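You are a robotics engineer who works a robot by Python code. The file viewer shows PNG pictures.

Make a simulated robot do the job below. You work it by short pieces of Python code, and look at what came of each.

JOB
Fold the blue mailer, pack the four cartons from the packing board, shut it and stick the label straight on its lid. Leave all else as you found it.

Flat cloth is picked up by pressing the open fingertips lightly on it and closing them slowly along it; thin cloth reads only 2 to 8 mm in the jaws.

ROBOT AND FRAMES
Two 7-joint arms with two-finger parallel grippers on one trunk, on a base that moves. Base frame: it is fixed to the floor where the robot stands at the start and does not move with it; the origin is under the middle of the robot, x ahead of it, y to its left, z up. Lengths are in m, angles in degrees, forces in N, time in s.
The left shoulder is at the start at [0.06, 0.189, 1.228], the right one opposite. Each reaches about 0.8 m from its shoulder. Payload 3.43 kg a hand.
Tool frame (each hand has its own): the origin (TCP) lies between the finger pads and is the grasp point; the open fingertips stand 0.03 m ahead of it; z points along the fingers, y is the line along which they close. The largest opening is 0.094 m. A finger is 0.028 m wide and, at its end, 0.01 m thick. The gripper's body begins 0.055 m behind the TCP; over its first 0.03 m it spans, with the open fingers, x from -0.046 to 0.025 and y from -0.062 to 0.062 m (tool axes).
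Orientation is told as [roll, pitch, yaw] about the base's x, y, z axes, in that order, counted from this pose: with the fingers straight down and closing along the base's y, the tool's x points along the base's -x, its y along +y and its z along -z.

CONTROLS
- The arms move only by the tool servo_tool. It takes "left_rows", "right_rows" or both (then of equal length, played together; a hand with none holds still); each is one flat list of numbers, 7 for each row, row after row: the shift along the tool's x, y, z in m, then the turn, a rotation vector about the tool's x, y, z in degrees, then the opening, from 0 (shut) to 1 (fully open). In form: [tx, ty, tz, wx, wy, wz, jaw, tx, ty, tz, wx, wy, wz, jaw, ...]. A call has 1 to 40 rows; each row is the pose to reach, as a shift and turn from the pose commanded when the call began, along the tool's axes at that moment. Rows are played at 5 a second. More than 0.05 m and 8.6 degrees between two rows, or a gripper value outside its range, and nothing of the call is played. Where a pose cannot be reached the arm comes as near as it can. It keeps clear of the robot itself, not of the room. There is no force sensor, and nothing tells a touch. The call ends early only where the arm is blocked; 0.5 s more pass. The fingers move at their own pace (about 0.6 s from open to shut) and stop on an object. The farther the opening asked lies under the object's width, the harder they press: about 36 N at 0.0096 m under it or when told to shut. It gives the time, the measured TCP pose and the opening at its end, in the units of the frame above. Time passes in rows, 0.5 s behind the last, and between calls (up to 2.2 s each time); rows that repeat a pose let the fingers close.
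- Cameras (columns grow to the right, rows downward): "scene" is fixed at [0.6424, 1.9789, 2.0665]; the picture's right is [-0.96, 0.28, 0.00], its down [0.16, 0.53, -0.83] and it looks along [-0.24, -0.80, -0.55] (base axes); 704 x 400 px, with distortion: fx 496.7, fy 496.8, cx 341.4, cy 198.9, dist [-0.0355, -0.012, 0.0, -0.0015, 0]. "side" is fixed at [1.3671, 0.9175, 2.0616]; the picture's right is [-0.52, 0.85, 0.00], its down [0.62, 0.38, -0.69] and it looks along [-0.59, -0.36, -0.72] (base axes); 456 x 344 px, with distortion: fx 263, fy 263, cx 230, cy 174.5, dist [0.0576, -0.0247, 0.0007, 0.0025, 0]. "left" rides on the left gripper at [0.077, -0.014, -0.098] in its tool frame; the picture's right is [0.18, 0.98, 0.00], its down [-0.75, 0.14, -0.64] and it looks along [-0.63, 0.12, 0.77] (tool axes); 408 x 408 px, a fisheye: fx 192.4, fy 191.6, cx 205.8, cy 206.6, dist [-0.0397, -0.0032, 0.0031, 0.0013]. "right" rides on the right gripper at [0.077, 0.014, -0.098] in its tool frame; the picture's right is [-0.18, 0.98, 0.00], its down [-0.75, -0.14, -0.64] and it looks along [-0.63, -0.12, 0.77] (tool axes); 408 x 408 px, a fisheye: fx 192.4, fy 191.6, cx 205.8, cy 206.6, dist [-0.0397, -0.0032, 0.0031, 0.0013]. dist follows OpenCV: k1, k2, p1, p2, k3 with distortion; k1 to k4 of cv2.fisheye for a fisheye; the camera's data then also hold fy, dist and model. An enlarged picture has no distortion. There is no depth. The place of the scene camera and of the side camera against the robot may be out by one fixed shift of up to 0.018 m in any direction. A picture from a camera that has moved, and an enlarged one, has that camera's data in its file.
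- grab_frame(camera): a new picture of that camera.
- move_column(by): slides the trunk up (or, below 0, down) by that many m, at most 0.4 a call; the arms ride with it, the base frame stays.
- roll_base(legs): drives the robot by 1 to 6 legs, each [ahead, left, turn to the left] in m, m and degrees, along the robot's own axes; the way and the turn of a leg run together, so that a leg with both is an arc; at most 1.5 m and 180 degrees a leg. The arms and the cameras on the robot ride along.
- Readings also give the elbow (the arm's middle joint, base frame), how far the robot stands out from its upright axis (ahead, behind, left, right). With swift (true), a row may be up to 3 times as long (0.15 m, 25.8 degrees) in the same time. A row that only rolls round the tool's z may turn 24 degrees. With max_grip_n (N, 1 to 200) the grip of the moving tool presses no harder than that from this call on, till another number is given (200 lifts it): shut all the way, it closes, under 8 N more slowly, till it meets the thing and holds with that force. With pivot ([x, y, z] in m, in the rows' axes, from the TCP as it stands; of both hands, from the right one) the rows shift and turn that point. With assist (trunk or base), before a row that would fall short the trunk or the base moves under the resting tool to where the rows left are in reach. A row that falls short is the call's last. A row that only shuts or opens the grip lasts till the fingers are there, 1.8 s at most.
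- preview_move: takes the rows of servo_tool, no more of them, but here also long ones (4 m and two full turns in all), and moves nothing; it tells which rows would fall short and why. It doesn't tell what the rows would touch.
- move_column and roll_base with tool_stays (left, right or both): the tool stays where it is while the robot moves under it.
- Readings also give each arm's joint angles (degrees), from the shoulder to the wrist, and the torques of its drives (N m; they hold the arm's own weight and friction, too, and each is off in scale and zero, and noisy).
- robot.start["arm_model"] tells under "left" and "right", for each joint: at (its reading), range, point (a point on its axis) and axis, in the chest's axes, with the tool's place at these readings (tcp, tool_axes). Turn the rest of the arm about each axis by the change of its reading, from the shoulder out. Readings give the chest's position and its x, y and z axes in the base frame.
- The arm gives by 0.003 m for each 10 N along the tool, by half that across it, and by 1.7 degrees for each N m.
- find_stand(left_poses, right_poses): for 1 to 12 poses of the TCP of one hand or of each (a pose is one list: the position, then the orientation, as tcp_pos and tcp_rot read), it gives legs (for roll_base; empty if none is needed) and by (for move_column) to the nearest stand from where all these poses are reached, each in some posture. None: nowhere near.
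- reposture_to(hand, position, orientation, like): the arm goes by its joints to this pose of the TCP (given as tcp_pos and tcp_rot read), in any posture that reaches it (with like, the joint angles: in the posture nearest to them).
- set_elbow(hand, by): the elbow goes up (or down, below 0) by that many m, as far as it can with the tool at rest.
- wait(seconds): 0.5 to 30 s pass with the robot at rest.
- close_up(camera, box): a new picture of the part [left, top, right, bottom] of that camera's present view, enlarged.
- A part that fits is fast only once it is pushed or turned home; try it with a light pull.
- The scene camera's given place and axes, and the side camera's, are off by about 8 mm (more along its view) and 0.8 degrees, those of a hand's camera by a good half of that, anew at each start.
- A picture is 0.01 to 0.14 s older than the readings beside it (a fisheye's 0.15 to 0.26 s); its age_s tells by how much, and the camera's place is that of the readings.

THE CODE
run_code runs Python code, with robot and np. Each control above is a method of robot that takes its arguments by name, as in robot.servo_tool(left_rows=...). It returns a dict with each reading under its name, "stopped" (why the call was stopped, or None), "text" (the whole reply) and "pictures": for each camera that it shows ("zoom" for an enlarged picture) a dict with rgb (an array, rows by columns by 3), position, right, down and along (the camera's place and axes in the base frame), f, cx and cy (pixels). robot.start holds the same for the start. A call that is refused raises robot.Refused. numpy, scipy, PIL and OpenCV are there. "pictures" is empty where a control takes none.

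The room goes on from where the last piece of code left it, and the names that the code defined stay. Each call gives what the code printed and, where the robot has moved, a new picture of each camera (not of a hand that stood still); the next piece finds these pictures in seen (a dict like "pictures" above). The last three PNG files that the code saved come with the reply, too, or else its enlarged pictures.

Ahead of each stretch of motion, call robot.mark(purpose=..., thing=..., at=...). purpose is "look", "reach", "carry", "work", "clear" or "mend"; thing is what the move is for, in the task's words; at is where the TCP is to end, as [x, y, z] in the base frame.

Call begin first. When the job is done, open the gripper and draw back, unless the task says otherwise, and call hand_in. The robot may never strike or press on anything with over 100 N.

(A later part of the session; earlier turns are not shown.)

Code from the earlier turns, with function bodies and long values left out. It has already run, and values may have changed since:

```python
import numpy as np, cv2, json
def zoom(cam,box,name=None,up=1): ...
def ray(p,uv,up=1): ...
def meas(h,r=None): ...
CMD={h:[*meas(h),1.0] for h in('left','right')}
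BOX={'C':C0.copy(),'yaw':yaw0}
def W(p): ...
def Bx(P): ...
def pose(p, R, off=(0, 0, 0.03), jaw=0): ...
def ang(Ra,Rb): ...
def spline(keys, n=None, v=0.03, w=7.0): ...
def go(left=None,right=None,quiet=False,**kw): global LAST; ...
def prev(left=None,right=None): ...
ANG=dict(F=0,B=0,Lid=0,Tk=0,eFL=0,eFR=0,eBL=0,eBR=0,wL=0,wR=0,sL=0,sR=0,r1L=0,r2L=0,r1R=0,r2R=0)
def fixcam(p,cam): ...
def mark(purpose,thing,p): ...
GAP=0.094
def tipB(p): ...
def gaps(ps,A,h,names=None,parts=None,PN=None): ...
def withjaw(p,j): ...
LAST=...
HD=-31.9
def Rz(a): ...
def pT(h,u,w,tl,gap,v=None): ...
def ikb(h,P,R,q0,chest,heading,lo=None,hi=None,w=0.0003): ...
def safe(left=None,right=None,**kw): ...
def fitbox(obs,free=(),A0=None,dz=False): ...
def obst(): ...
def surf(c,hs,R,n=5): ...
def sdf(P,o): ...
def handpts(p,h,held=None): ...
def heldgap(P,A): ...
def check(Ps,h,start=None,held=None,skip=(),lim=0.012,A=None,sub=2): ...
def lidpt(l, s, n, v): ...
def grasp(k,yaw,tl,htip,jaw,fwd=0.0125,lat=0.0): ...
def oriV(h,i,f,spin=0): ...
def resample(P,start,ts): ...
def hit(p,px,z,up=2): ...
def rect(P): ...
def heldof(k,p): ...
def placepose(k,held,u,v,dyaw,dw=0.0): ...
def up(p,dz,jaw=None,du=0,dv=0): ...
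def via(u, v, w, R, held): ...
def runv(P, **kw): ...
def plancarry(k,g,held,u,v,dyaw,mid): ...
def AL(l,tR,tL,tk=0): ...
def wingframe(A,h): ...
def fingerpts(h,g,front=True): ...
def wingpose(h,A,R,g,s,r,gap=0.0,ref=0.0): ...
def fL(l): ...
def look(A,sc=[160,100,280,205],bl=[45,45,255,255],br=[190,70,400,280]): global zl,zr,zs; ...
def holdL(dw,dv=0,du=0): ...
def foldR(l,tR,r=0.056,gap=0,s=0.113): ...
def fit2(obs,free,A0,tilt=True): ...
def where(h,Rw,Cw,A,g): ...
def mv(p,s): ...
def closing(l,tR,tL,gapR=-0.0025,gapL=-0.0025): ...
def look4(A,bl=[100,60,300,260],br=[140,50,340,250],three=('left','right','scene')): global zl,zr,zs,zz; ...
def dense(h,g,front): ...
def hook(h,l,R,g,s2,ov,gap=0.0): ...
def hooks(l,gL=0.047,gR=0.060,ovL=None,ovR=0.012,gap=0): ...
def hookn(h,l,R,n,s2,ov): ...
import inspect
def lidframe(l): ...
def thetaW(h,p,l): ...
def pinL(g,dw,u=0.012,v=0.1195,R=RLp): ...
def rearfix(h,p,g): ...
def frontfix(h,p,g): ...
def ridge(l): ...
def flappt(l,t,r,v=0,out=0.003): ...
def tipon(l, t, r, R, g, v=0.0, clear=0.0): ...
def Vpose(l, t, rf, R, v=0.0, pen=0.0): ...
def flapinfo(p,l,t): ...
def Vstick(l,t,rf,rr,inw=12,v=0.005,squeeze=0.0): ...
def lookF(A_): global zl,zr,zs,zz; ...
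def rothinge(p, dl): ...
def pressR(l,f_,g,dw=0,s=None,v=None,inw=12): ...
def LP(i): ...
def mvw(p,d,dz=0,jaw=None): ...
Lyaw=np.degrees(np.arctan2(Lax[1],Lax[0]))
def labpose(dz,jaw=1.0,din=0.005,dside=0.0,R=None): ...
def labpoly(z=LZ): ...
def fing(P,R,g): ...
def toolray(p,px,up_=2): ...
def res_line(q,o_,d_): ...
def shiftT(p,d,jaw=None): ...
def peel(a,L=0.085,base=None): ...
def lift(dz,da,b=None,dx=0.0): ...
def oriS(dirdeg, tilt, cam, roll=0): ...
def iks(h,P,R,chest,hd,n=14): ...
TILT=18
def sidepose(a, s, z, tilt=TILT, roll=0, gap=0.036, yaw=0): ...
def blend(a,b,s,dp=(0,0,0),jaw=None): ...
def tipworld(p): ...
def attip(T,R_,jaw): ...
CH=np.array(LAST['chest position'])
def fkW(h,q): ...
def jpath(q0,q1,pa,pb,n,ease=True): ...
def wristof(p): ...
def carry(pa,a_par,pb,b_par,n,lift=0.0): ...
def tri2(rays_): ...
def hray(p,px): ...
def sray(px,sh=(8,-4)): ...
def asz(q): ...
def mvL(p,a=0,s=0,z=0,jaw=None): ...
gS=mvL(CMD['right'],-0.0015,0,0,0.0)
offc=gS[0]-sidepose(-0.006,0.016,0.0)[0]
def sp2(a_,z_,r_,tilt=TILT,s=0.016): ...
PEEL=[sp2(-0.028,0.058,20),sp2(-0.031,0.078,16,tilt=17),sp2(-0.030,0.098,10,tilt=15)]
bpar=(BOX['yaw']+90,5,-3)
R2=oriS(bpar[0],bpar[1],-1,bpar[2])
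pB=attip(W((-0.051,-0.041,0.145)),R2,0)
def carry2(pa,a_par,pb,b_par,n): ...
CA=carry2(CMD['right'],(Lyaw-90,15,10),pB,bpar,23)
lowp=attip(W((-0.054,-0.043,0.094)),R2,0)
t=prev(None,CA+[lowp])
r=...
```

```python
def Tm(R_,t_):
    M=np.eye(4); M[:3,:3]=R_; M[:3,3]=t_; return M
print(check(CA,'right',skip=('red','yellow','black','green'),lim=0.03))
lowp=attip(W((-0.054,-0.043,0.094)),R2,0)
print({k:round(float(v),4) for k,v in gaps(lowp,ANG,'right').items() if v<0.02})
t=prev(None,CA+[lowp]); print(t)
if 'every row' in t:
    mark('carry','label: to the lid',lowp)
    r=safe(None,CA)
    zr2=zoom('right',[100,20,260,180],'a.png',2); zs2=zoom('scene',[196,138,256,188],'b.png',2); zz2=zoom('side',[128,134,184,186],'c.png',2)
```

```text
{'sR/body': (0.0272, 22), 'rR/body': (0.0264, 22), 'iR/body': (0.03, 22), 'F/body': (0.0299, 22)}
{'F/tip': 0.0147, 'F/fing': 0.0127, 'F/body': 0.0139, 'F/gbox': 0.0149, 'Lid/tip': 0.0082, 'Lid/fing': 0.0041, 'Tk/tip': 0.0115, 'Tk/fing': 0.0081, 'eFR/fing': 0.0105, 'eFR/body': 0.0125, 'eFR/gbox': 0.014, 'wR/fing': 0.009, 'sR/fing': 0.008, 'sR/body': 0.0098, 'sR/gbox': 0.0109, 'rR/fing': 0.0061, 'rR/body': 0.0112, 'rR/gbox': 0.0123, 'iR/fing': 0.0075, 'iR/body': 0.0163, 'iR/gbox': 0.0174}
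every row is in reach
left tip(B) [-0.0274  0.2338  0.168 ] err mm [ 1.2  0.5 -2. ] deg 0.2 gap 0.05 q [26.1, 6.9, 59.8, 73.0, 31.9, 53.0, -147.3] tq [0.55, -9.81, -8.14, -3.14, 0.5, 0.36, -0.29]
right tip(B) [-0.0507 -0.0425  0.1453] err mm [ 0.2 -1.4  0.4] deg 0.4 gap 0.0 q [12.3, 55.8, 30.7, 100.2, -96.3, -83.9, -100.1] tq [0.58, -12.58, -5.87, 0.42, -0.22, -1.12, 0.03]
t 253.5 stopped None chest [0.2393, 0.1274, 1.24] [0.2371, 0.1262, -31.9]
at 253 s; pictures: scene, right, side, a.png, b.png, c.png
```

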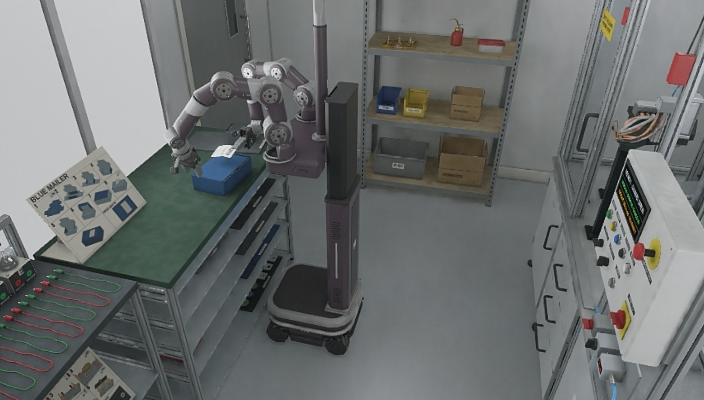

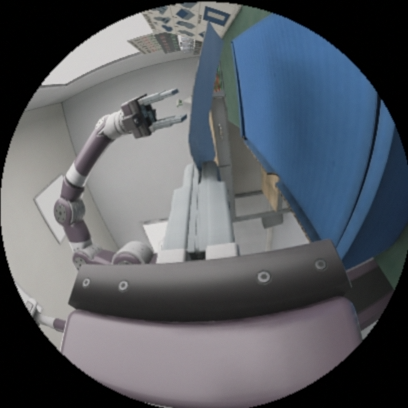

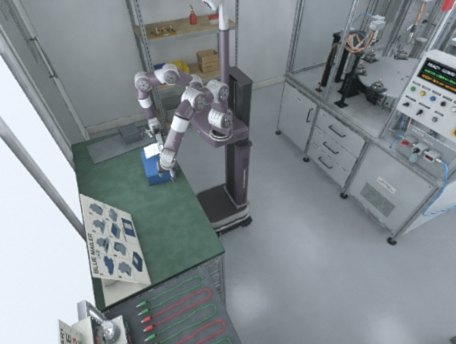

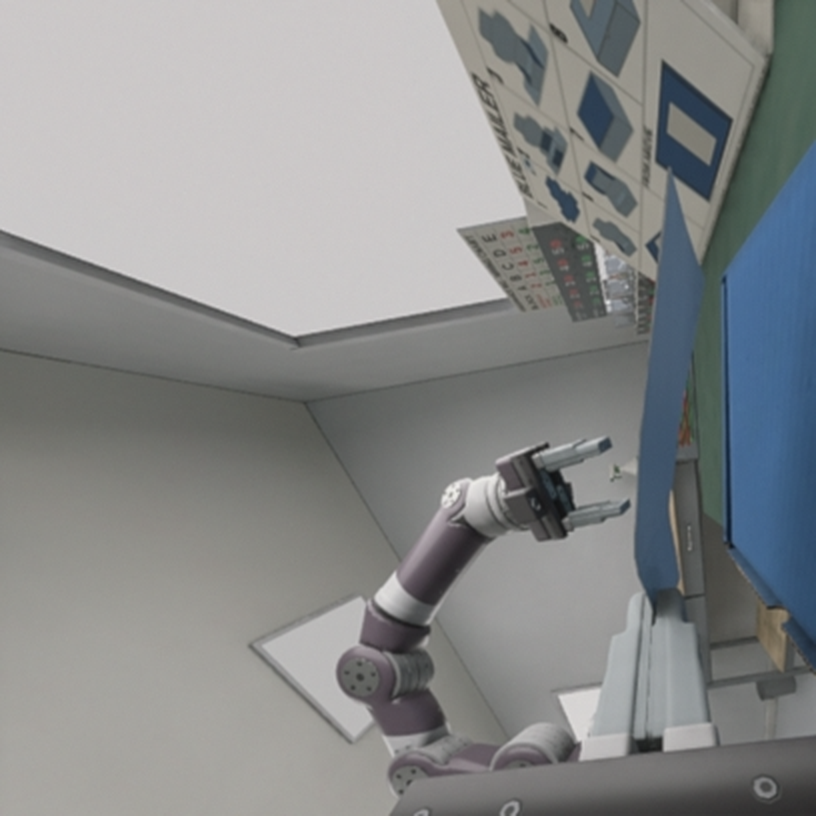

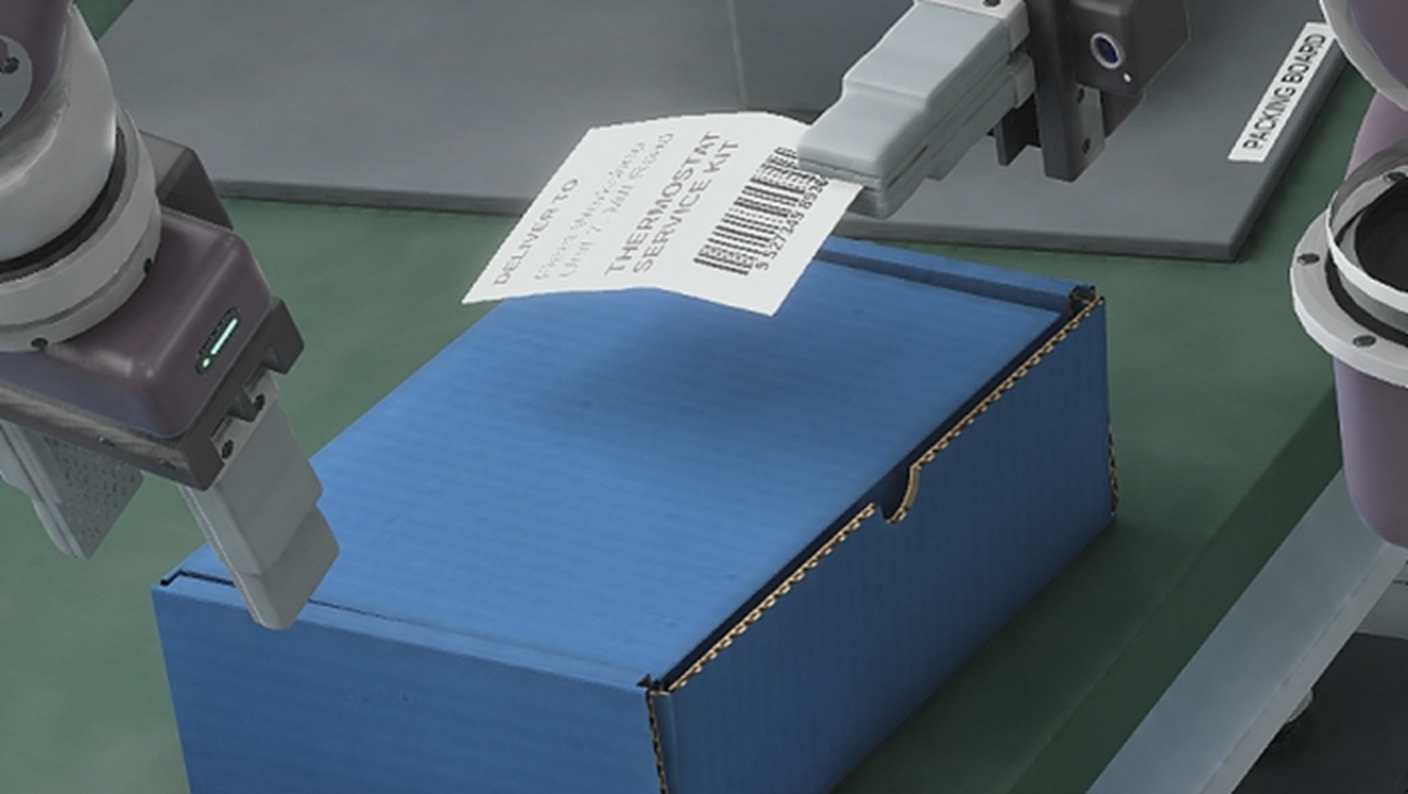

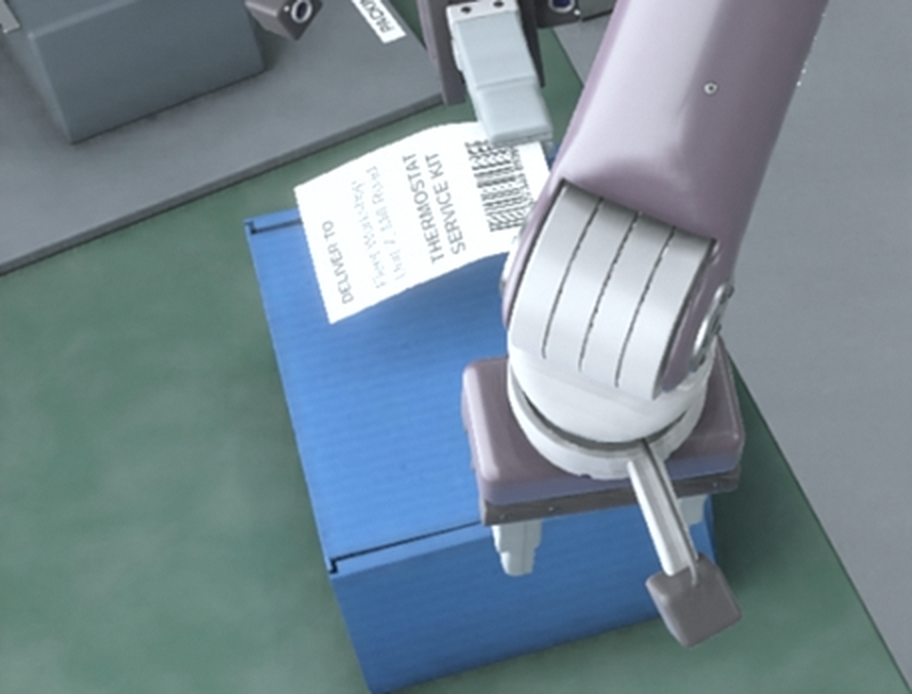

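```python
s4=fixcam(zs2,'scene'); d4=fixcam(zz2,'side'); P,R=meas('right')
zl4=zoom('left',[150,170,270,290],'a.png',2)
for nm,sp,dp in (('freeL',(462,303),(333,322)),('freeR',(590,130),(294,187)),('box rearL',(152,589),(333,575)),('tip far corner',(800,158),(495,148))):
    q,e=tri2([ray(s4,sp,2),ray(d4,dp,2)]); print(nm,np.round(Bx(q),4),e)
for nm,hp,sp in (('freeL',(704,268),(462,303)),('freeR',(669,168),(590,130))):
    q,e=tri2([hray(zr2,hp),ray(s4,sp,2)]); print(nm,'hand+scene',np.round(Bx(q),4),e)
def hitB(pic,px,w): return np.round(Bx(hit(pic,px,0.8638+w,2) if 'up' in inspect.signature(hit).parameters else hit(pic,px,0.8638+w)),4)
def hitw(pic,px,w):
    o_,d_=ray(pic,px,2); return np.round(Bx(o_+d_*(0.8638+w-o_[2])/d_[2]),4)
print('box rearL',hitw(s4,(152,589),0.077),hitw(d4,(333,575),0.077),'rearR',hitw(d4,(246,220),0.077),'frontL',hitw(s4,(652,693),0.076),'frontR',hitw(s4,(1102,298),0.076))
for w in (0.145,0.14,0.135,0.13): print(w,'gripL',hitw(s4,(773,316),w))
print('grip edge at finger',hitw(s4,(862,184),0.145),hitw(d4,(540,143),0.145))
print(np.round(Bx(P+R@np.array([0.0135,0,0.03])),4),np.round(Bx(P+R@np.array([-0.0135,0,0.03])),4))
```

```text
freeL [0.049  0.0078 0.1134] [0.3, 0.3]
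freeR [ 0.0499 -0.0664  0.1331] [0.4, 0.4]
box rearL [0.0767 0.1293 0.0798] [0.7, 0.7]
tip far corner [-0.0404 -0.0378  0.1527] [1.1, 1.1]
freeL hand+scene [0.0538 0.0048 0.1135] [3.3, 3.3]
freeR hand+scene [ 0.0515 -0.0667  0.1344] [2.2, 2.2]
box rearL [0.0795 0.1265 0.077 ] [0.0767 0.1255 0.077 ] rearR [ 0.0774 -0.1213  0.077 ] frontL [-0.0811  0.1247  0.076 ] frontR [-0.0853 -0.1178  0.076 ]
0.145 gripL [-0.0736  0.0329  0.145 ]
0.14 gripL [-0.0682  0.0251  0.14  ]
0.135 gripL [-0.0628  0.0174  0.135 ]
0.13 gripL [-0.0574  0.0097  0.13  ]
grip edge at finger [-0.0561 -0.0446  0.145 ] [-0.0603 -0.0415  0.145 ]
[-0.0372 -0.0424  0.1461] [-0.0642 -0.0425  0.1445]
at 253 s; pictures: a.png
```

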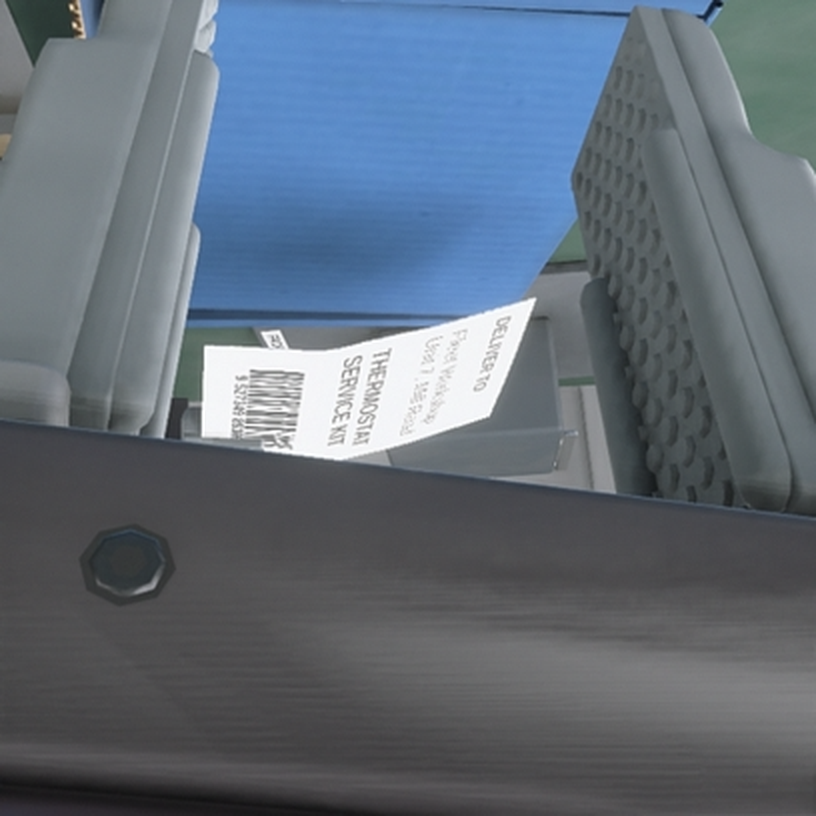

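```python
def tipat(u,v,w,tilt=5,roll=-3,gap=0.0): return attip(W((u,v,w)),oriS(BOX['yaw']+90,tilt,-1,roll),gap/GAP)
LAY=[tipat(-0.048,-0.041,0.130),tipat(-0.0465,-0.041,0.116),tipat(-0.047,-0.0413,0.108,5.5,-2),tipat(-0.0495,-0.0427,0.101,6,0),tipat(-0.0513,-0.0437,0.0945,7,2)]
print({k:round(float(v),4) for k,v in gaps(LAY[-1],ANG,'right').items() if v<0.01})
mark('carry','label: lay it on the lid',LAY[-1])
r=safe(None,LAY)
zr2=zoom('right',[140,20,300,180],'a.png',2); zs2=zoom('scene',[200,146,250,186],'b.png',2); zz2=zoom('side',[134,142,178,182],'c.png',2)
```

```text
{'Lid/tip': 0.0085, 'Lid/fing': 0.0053, 'rR/fing': 0.0092}
left tip(B) [-0.0273  0.234   0.1679] err mm [ 1.3  0.7 -2.1] deg 0.2 gap 0.05 q [26.1, 6.9, 59.8, 73.0, 31.9, 53.0, -147.3] tq [0.39, -9.61, -8.02, -3.36, 0.54, 0.41, -0.29]
right tip(B) [-0.0512 -0.0438  0.0936] err mm [ 0.4 -0.1 -0.9] deg 0.7 gap 0.0 q [12.4, 64.5, 30.3, 92.9, -96.6, -82.0, -96.2] tq [0.33, -13.29, -5.45, 0.63, -0.32, -1.04, -0.01]
t 254.9 stopped None chest [0.2396, 0.1274, 1.24] [0.2371, 0.1262, -31.9]
at 255 s; pictures: scene, right, side, a.png, b.png, c.png
```

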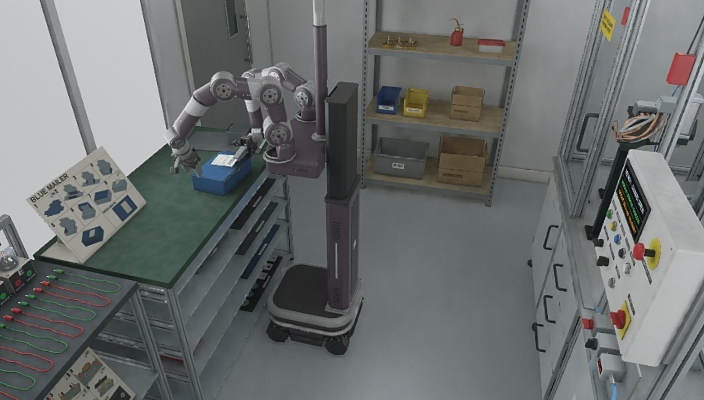

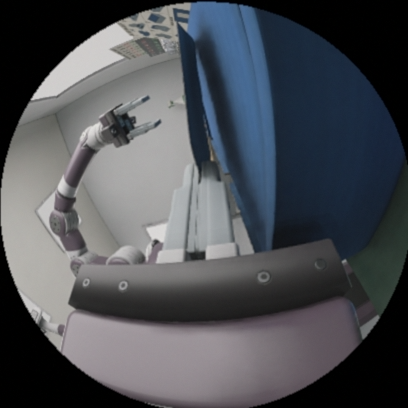

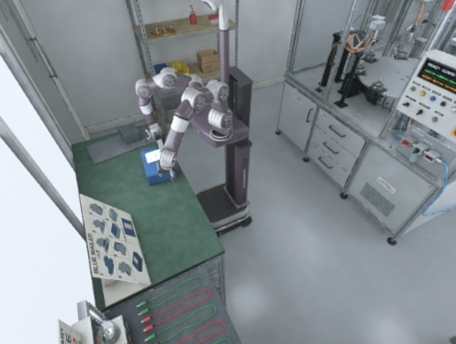

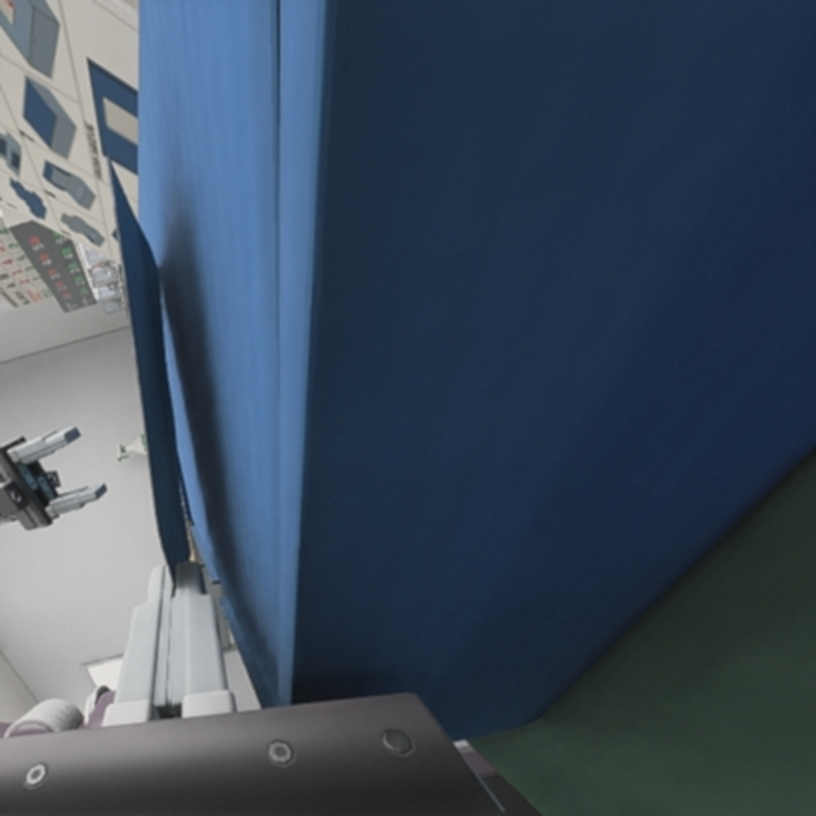

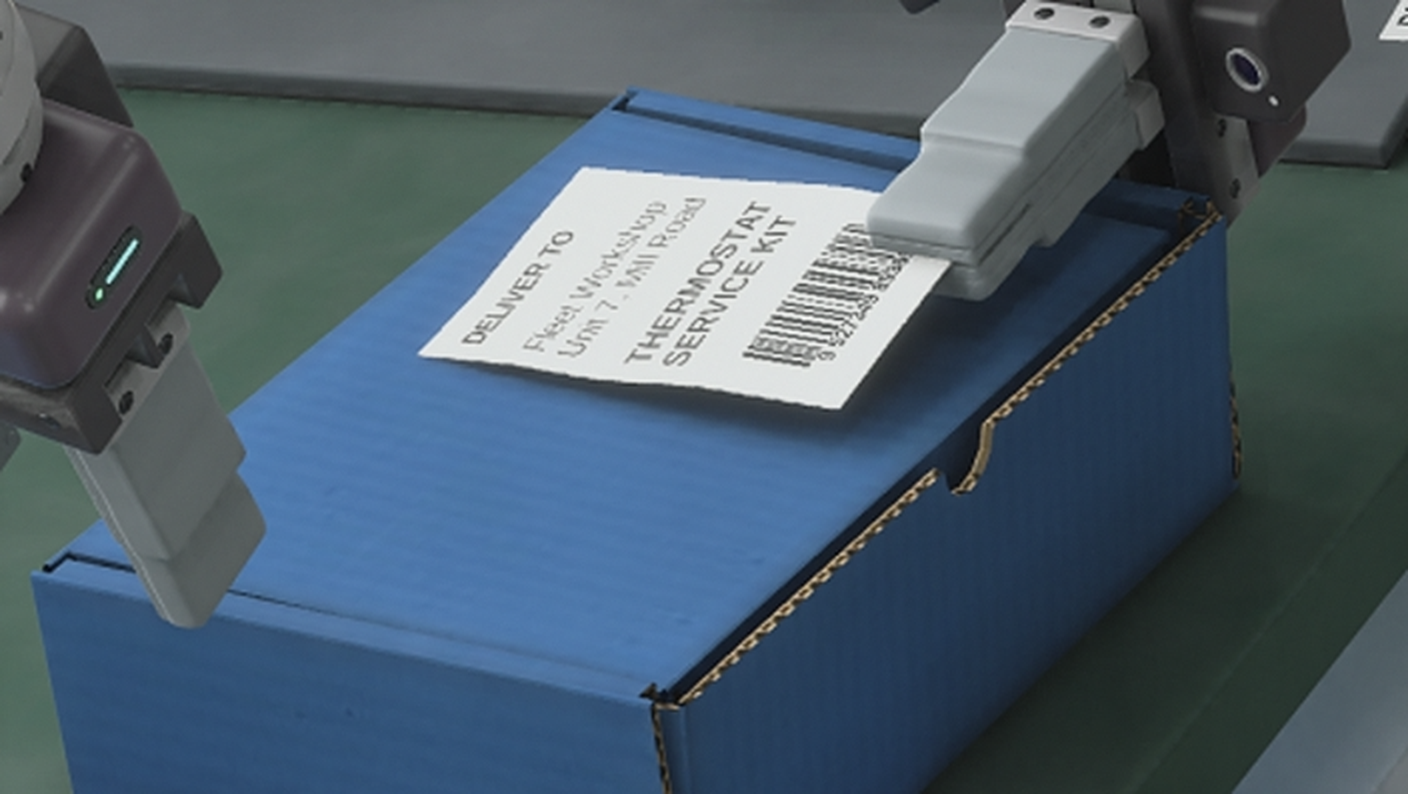

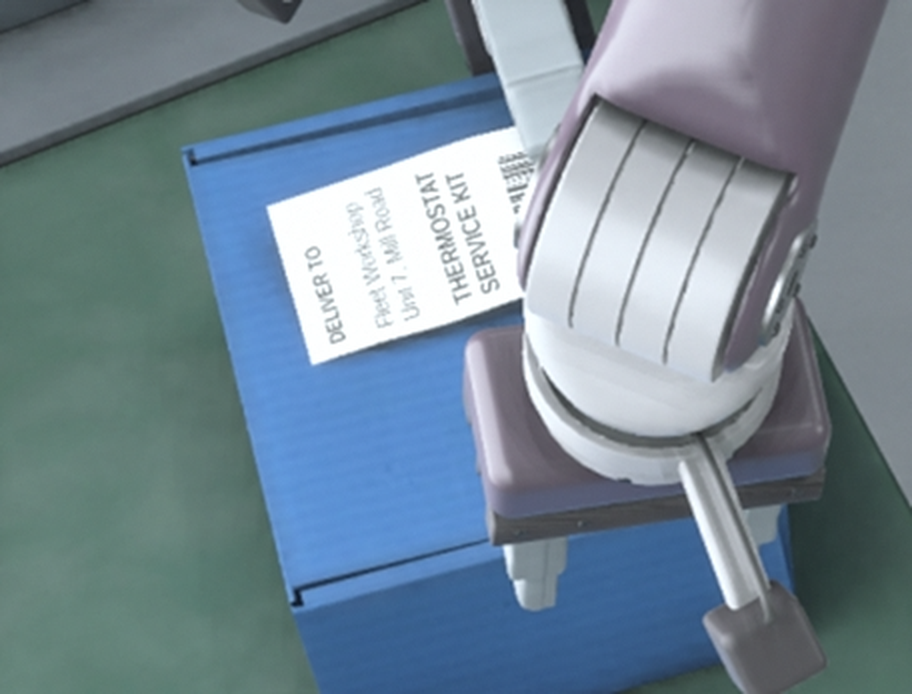

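```python
s4=fixcam(zs2,'scene'); d4=fixcam(zz2,'side')
for nm,sp,dp in (('freeL',(417,355),(312,365)),('freeR',(582,167),(267,206)),('box rearL',(31,572),(292,612)),('box rearR',(633,89),(181,148))):
    q,e=tri2([ray(s4,sp,2),ray(d4,dp,2)]); print(nm,np.round(Bx(q),4),e)
for w in (0.083,0.086): print('gripL',hitw(s4,(840,409),w))
print('grip edge',hitw(s4,(950,262),0.0935))
RW=oriV('left',0,9,0)
def presser(u,v,w,R_=None,gap=0.0):
    R_=RW if R_ is None else R_
    return pose((u,v,w),R_,off=(0,-(gap/2+0.007),0.03),jaw=gap/GAP)
print(np.round(RW@np.array([0,-1,0]),2))
an0=presser(0.040,-0.030,0.095); an1=presser(0.040,-0.030,0.0775)
pl0=CMD['left']
mid=presser(0.015,0.09,0.140,oriV('left',10,9,0),0.01)
LA=spline([pl0,mid,presser(0.038,-0.022,0.108),an0],v=0.04)+[presser(0.040,-0.030,0.085),an1]
print(len(LA),check(LA,'left',skip=('red','yellow','black','green'),lim=0.01))
print(prev(LA+[presser(-0.05,-0.03,0.076),presser(-0.05,-0.05,0.076),presser(0.05,-0.05,0.078)],None))
q=LAST['left_joint angles']
for p in (an1,presser(-0.05,-0.05,0.076)): print(ikb('left',p[0],p[1],q,CH,HD))
DL=handpts(an1,'left',None); DR_=handpts(CMD['right'],'right',None)
from scipy.spatial import cKDTree
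print(min(cKDTree(np.vstack(list(DR_.values()))).query(np.vstack(list(DL.values())))[0]))
```

```text
freeL [0.0526 0.013  0.079 ] [0.1, 0.1]
freeR [ 0.0535 -0.0618  0.0906] [0.0, 0.0]
box rearL [0.0784 0.1283 0.0792] [0.3, 0.3]
box rearR [ 0.0784 -0.1207  0.0777] [0.0, 0.0]
gripL [-0.0568  0.0064  0.083 ]
gripL [-0.06    0.0109  0.086 ]
grip edge [-0.0556 -0.047   0.0935]
[-0.99  0.   -0.16]
10 {'Lid/tip': (-0.0007, 9)}
every row is in reach
(array([-28.,  23.,  64.,  53.,  -7.,  32., -62.]), np.float64(0.0), np.float64(0.0))
(array([-37.,   3.,  81.,  61., -10.,  27., -49.]), np.float64(0.0), np.float64(0.0))
0.0521317122005723
at 255 s; pictures: scene, side
```

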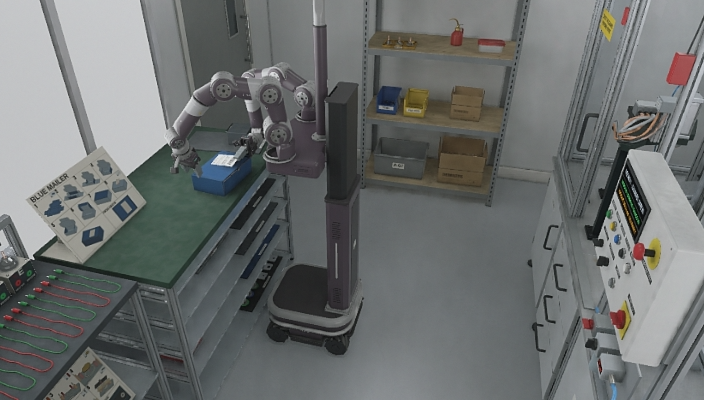

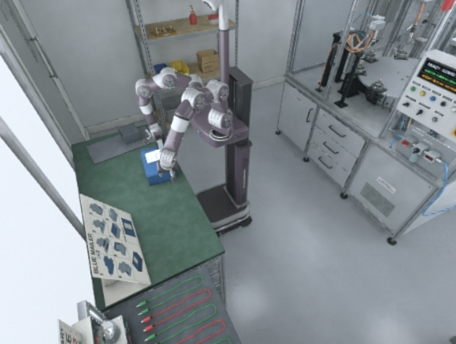

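```python
an1=presser(0.040,-0.029,0.0755)
LA=spline([pl0,mid,presser(0.038,-0.021,0.108),presser(0.040,-0.029,0.093)],v=0.04)+[presser(0.040,-0.029,0.083),an1]
mark('work','label: press its free end on the lid',an1)
r=safe(LA,None,max_grip_n=20)
zr2=zoom('right',[140,20,300,180],'a.png',2); zs2=zoom('scene',[200,146,250,186],'b.png',2); zl2=zoom('left',[130,90,290,250],'c.png',2)
```

```text
left tip(B) [ 0.0453 -0.0307  0.0772] err mm [-1.5 -1.6  0.7] deg 0.4 gap 0.0003 q [-28.1, 28.3, 50.3, 66.6, -7.2, 26.7, -60.9] tq [1.97, -12.2, -7.74, -2.87, -0.22, -0.41, -0.31]
right tip(B) [-0.0508 -0.0445  0.0941] err mm [ 0.7 -0.8 -0.4] deg 0.7 gap 0.0 q [12.4, 64.5, 30.3, 92.9, -96.5, -82.0, -96.2] tq [-0.28, -12.7, -4.66, 1.46, -0.74, -1.23, -0.04]
t 257.3 stopped None chest [0.2395, 0.1255, 1.2401] [0.2371, 0.1262, -31.9]
at 257 s; pictures: scene, left, side, a.png, b.png, c.png
```

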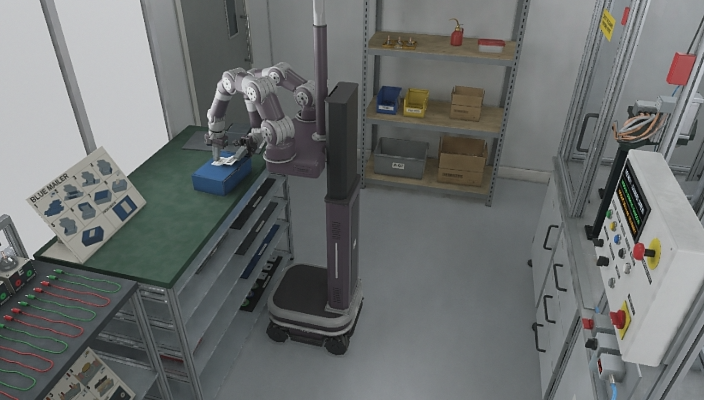

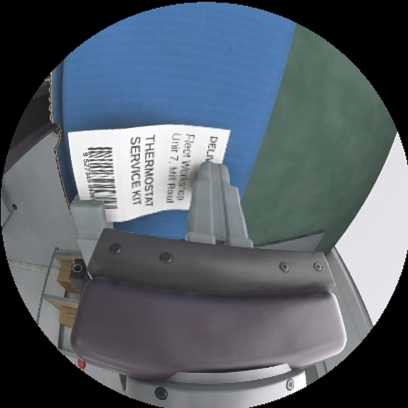

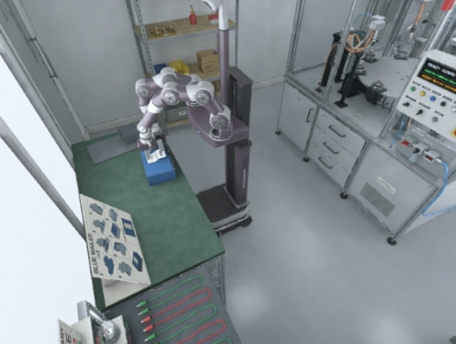

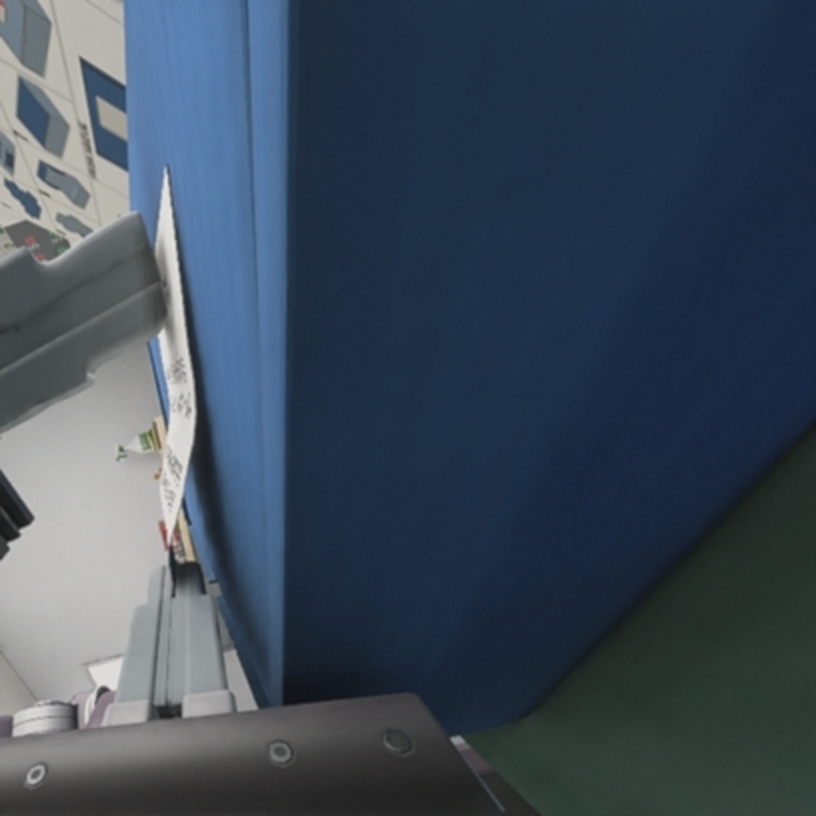

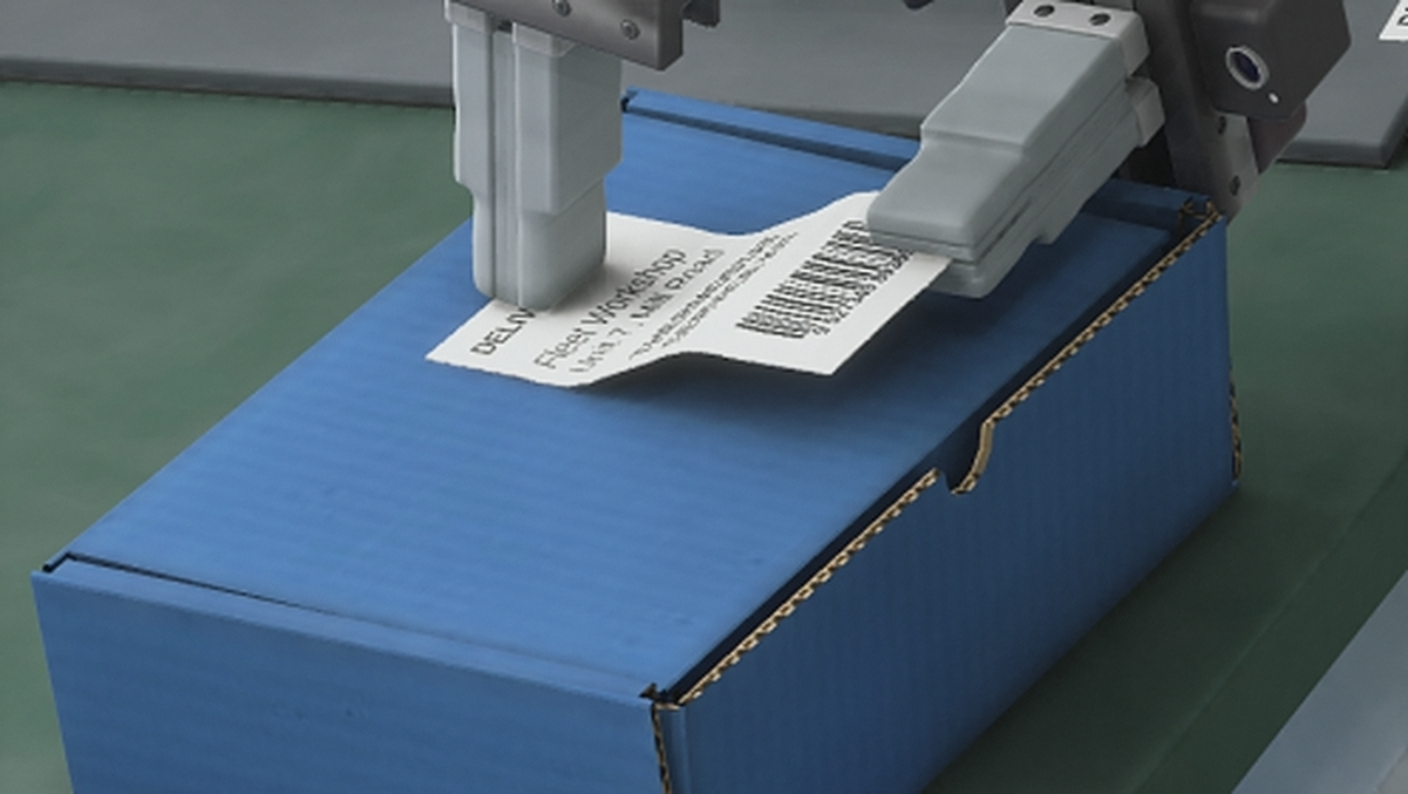

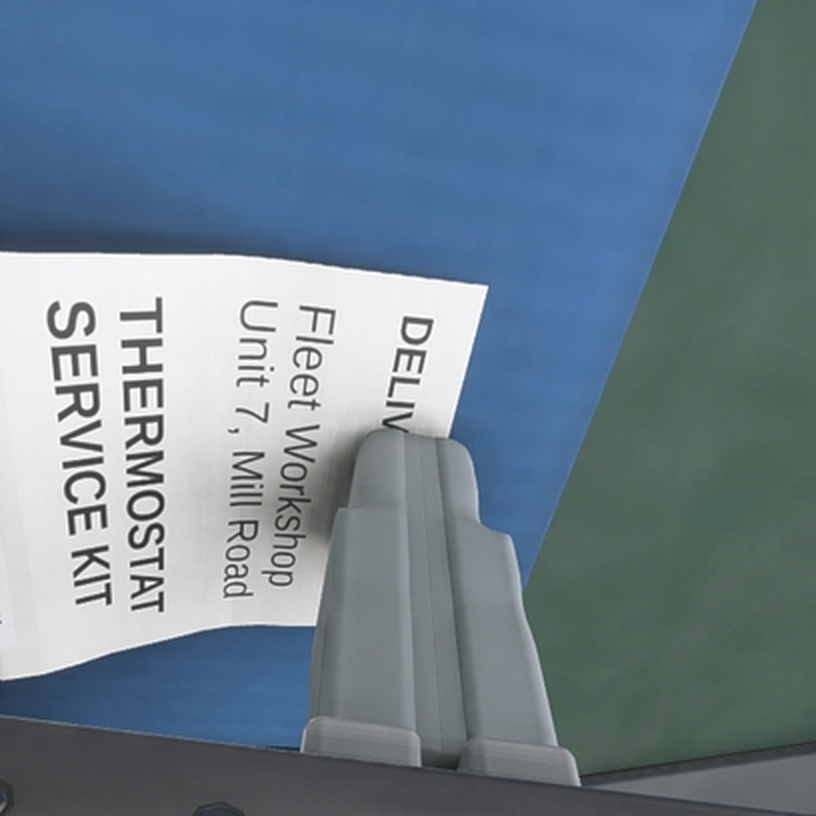

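```python
W1=[tipat(-0.0513,-0.0437,0.0965,7,2,0.007),tipat(-0.060,-0.046,0.0968,7,2,0.007),tipat(-0.076,-0.051,0.0975,7,2,0.007),tipat(-0.090,-0.064,0.103,7,2,0.007)]
parkR=tipat(-0.075,-0.19,0.165,22,0,0.06)
W2=spline([W1[-1],tipat(-0.094,-0.105,0.125,12,1,0.02),parkR],v=0.04)
print(check(W1+W2,'right',skip=('red','yellow','black','green'),lim=0.008))
mark('clear','label: let go and draw the right hand back',parkR)
r=safe(None,W1+W2)
zr2=zoom('right',[150,100,290,240],'a.png',2); zs2=zoom('scene',[200,146,250,186],'b.png',2); zl2=zoom('left',[60,80,240,250],'c.png',2)
```

```text
{'Lid/tip': (0.007, 0), 'Lid/fing': (0.0038, 0), 'rR/fing': (0.0077, 0), 'Tk/fing': (0.0072, 1), 'F/fing': (0.0059, 2)}
left tip(B) [ 0.0456 -0.0305  0.0773] err mm [-1.2 -1.3  0.7] deg 0.4 gap 0.0003 q [-28.0, 28.4, 50.3, 66.5, -7.2, 26.7, -60.9] tq [0.54, -11.46, -7.06, -2.42, 0.04, -0.12, -0.28]
right tip(B) [-0.0769 -0.191   0.1649] err mm [-1.8 -1.  -0. ] deg 0.3 gap 0.0605 q [37.2, 41.1, 27.1, 108.6, -123.1, -69.5, -87.3] tq [-0.07, -11.97, -6.05, 0.07, 0.03, -1.03, 0.0]
t 260.0 stopped None chest [0.2387, 0.1247, 1.2391] [0.2371, 0.1262, -31.9]
at 260 s; pictures: scene, right, side, a.png, b.png, c.png
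```

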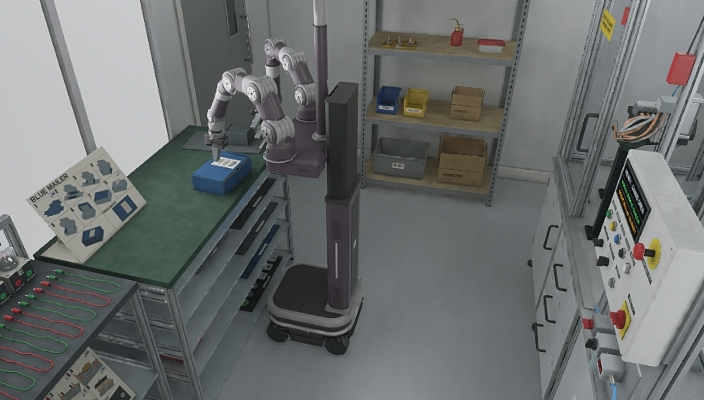

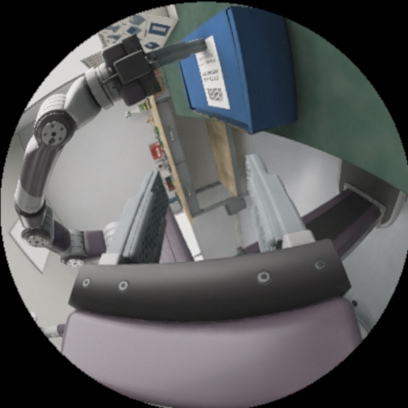

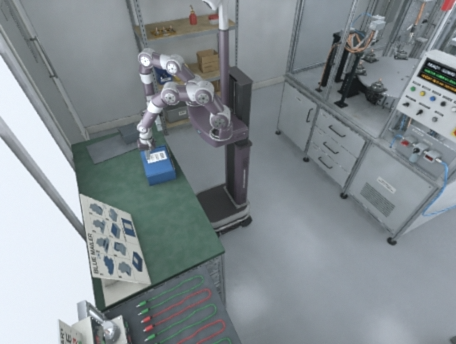

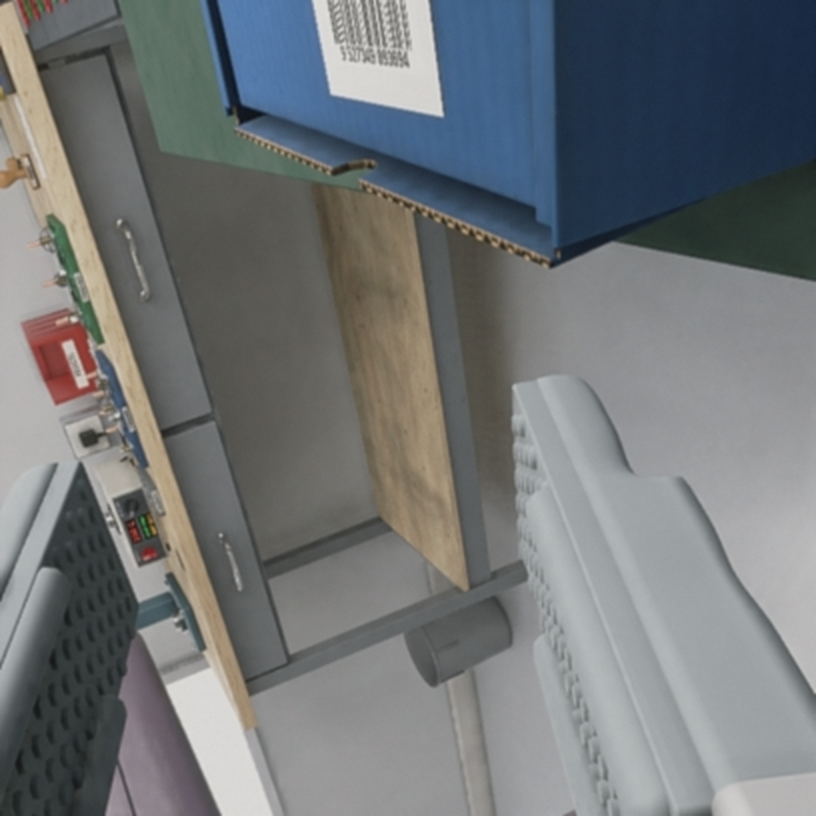

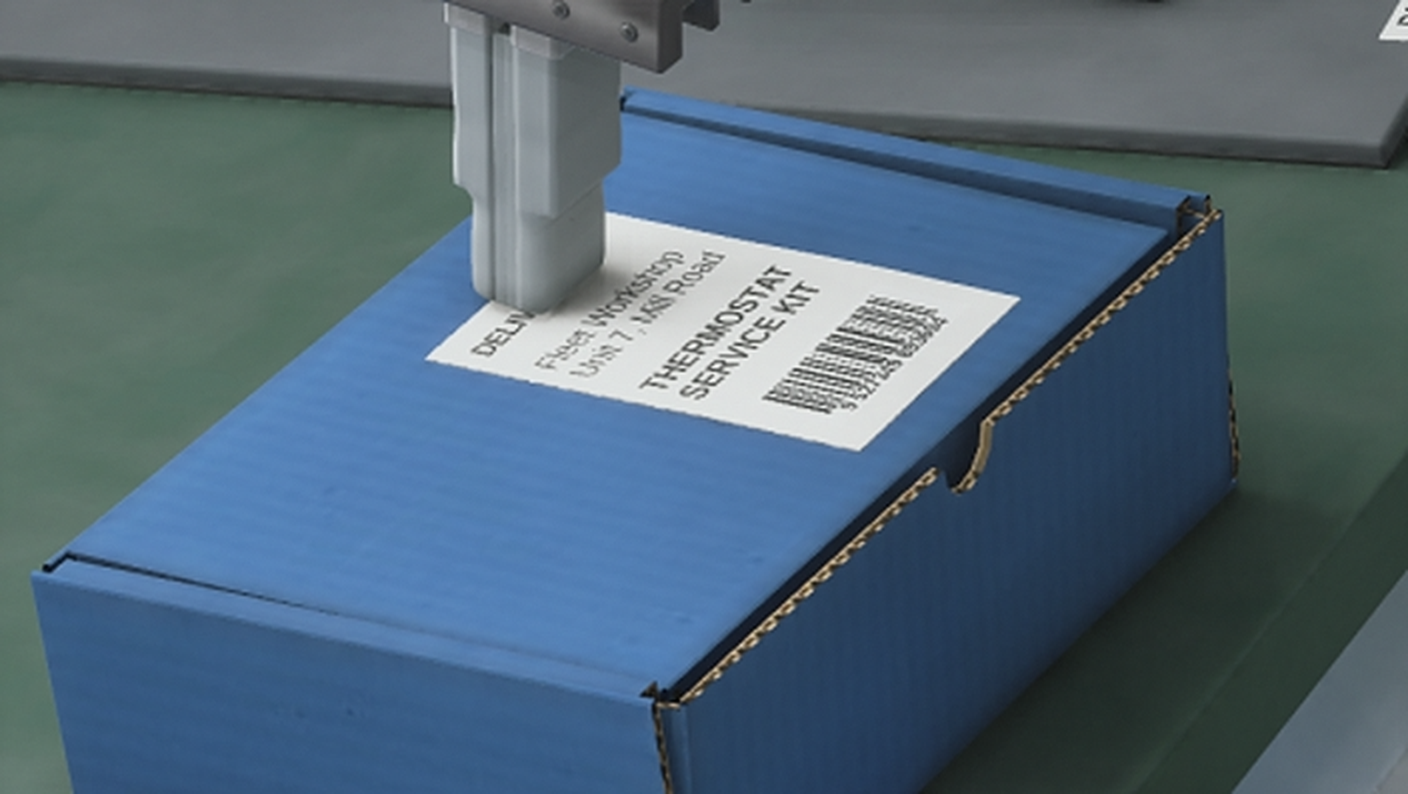

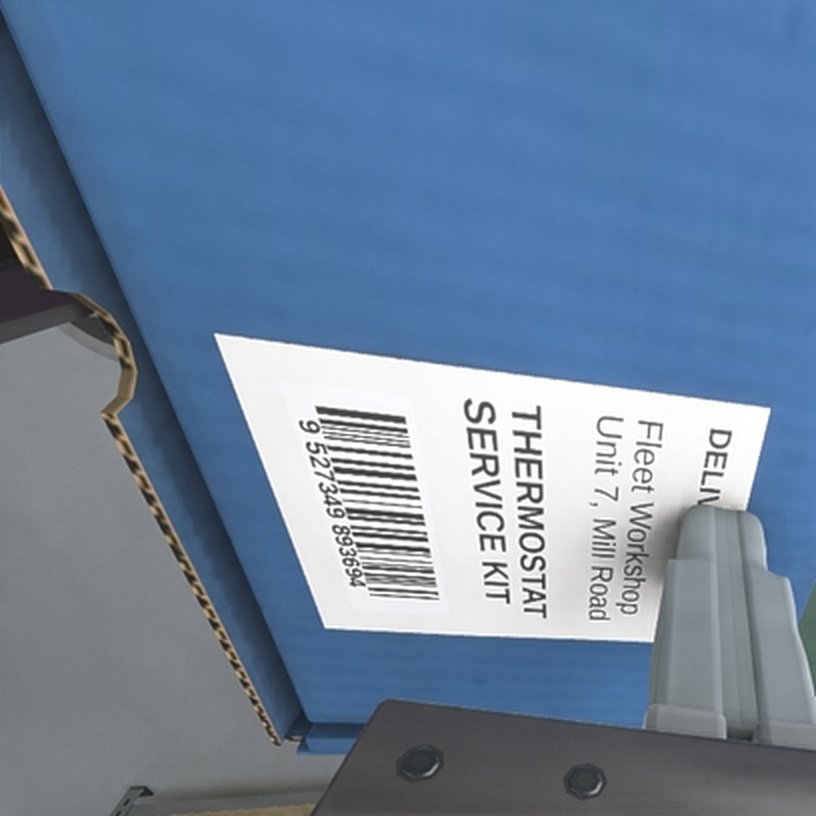

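```python
import inspect
print(CMD)
print(LAST['text'] if 'text' in LAST else LAST.keys())
zoom('side',[124,132,188,192],'s1.png',1)
zoom('scene',[190,136,260,196],'s2.png',1)
```

```text
{'left': [array([ 0.6258, -0.1287,  0.97  ]), array([[ 0.6026,  0.7882,  0.1248],
       [ 0.798 , -0.5952, -0.0943],
       [ 0.    ,  0.1564, -0.9877]]), 0.0], 'right': [array([ 0.4185, -0.2087,  1.04  ]), array([[ 0.798 , -0.2257,  0.5587],
       [-0.6026, -0.299 ,  0.7399],
       [ 0.    , -0.9272, -0.3746]]), 0.6382978723404255]}
time: 260.0
left_tcp_pos: [0.6241, -0.129, 0.9707]
left_tcp_rot: [8.8, -0.3, -127.0]
left_finger_gap: 0.0003
left_joint angles: [-28.0, 28.4, 50.3, 66.5, -7.2, 26.7, -60.9]
left_joint torques: [0.54, -11.46, -7.06, -2.42, 0.04, -0.12, -0.28]
left_elbow: [0.5089, 0.05, 1.3783]
right_tcp_pos: [0.4165, -0.2084, 1.04]
right_tcp_rot: [-67.8, 0.1, 143.2]
right_finger_gap: 0.0605
right_joint angles: [37.2, 41.1, 27.1, 108.6, -123.1, -69.5, -87.3]
right_joint torques: [-0.07, -11.97, -6.05, 0.07, 0.03, -1.03, 0.0]
right_elbow: [0.285, -0.311, 1.388]
right joints allow a turn about the tool's z of: [260.0, -90.0]
trunk travel left (down, up): [-0.809, 0.181]
robot x, y, heading: [0.2371, 0.1262, -31.9]
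stands out: [0.505, 0.262, 0.276, 0.436]
chest position: [0.2387, 0.1247, 1.2391]
chest axes: [[0.8495, -0.5275, -0.0013], [0.5275, 0.8495, 0.0011], [0.0005, -0.0017, 1.0]]
at 260 s; pictures: s1.png, s2.png
```

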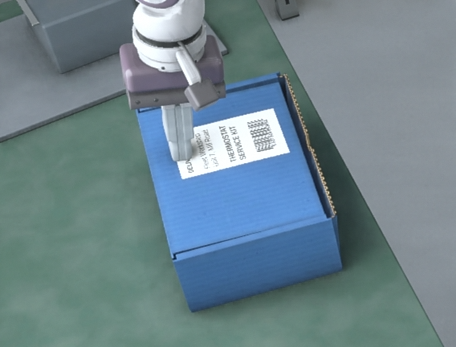

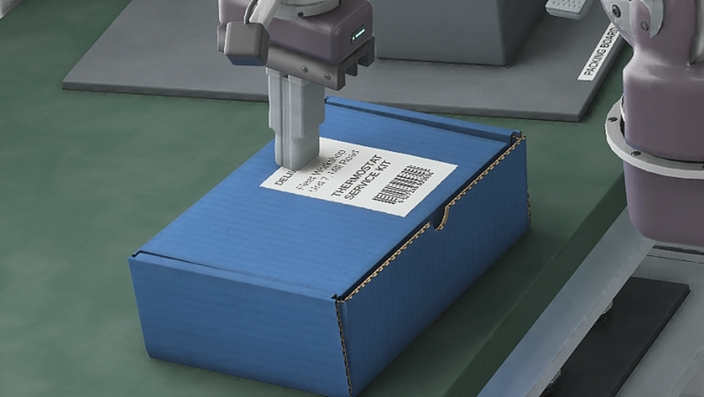

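```python
RU=oriV('left',0,0.5,0)
g=0.024
def dab(u,v,w): return pose((u,v,w),RU,off=(0,0,0.03),jaw=g/GAP)
def lidw(u): return 0.0785+(u-0.04)*(0.002/0.095)
cur=tuple(CMD['left'])
spots=[(0.027,-0.009),(0.027,-0.049),(-0.036,-0.049),(-0.036,-0.009)]
Ps=[withjaw(up(cur,0.010),0.0)]
Ps+=spline([Ps[-1],dab(*spots[0],lidw(spots[0][0])+0.008)],n=2)
for i,(u,v) in enumerate(spots):
    if i: 
        Ps+=spline([Ps[-1],dab(u,v,lidw(u)+0.008)],v=0.04)
    Ps+=[dab(u,v,lidw(u)-0.004)]*2+[dab(u,v,lidw(u)+0.008)]
print(len(Ps),prev(Ps,None))
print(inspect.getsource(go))
```

```text
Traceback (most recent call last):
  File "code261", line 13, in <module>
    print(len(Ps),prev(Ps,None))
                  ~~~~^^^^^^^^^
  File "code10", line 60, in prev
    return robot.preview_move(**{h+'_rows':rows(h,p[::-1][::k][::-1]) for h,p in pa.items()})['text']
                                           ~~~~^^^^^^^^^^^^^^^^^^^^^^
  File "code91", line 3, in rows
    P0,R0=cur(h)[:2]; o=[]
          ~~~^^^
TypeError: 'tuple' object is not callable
at 260 s; pictures: none, as the robot has not moved
```

```python
def cur(h): return tuple(CMD[h])
print(len(Ps),prev(Ps,None))
for p in Ps: print(tipB(p),round(p[2],2))
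```

```text
21 every row is in reach
[ 0.0469 -0.029   0.0866] 0.0
[ 0.037  -0.019   0.0863] 0.13
[ 0.027  -0.009   0.0862] 0.26
[ 0.027  -0.009   0.0742] 0.26
[ 0.027  -0.009   0.0742] 0.26
[ 0.027  -0.009   0.0862] 0.26
[ 0.027  -0.029   0.0862] 0.26
[ 0.027  -0.049   0.0862] 0.26
[ 0.027  -0.049   0.0742] 0.26
[ 0.027  -0.049   0.0742] 0.26
[ 0.027  -0.049   0.0862] 0.26
[-0.0045 -0.049   0.0856] 0.26
[-0.036  -0.049   0.0849] 0.26
[-0.036  -0.049   0.0729] 0.26
[-0.036  -0.049   0.0729] 0.26
[-0.036  -0.049   0.0849] 0.26
[-0.036  -0.029   0.0849] 0.26
[-0.036  -0.009   0.0849] 0.26
[-0.036  -0.009   0.0729] 0.26
[-0.036  -0.009   0.0729] 0.26
[-0.036  -0.009   0.0849] 0.26
at 260 s; pictures: scene, side
```

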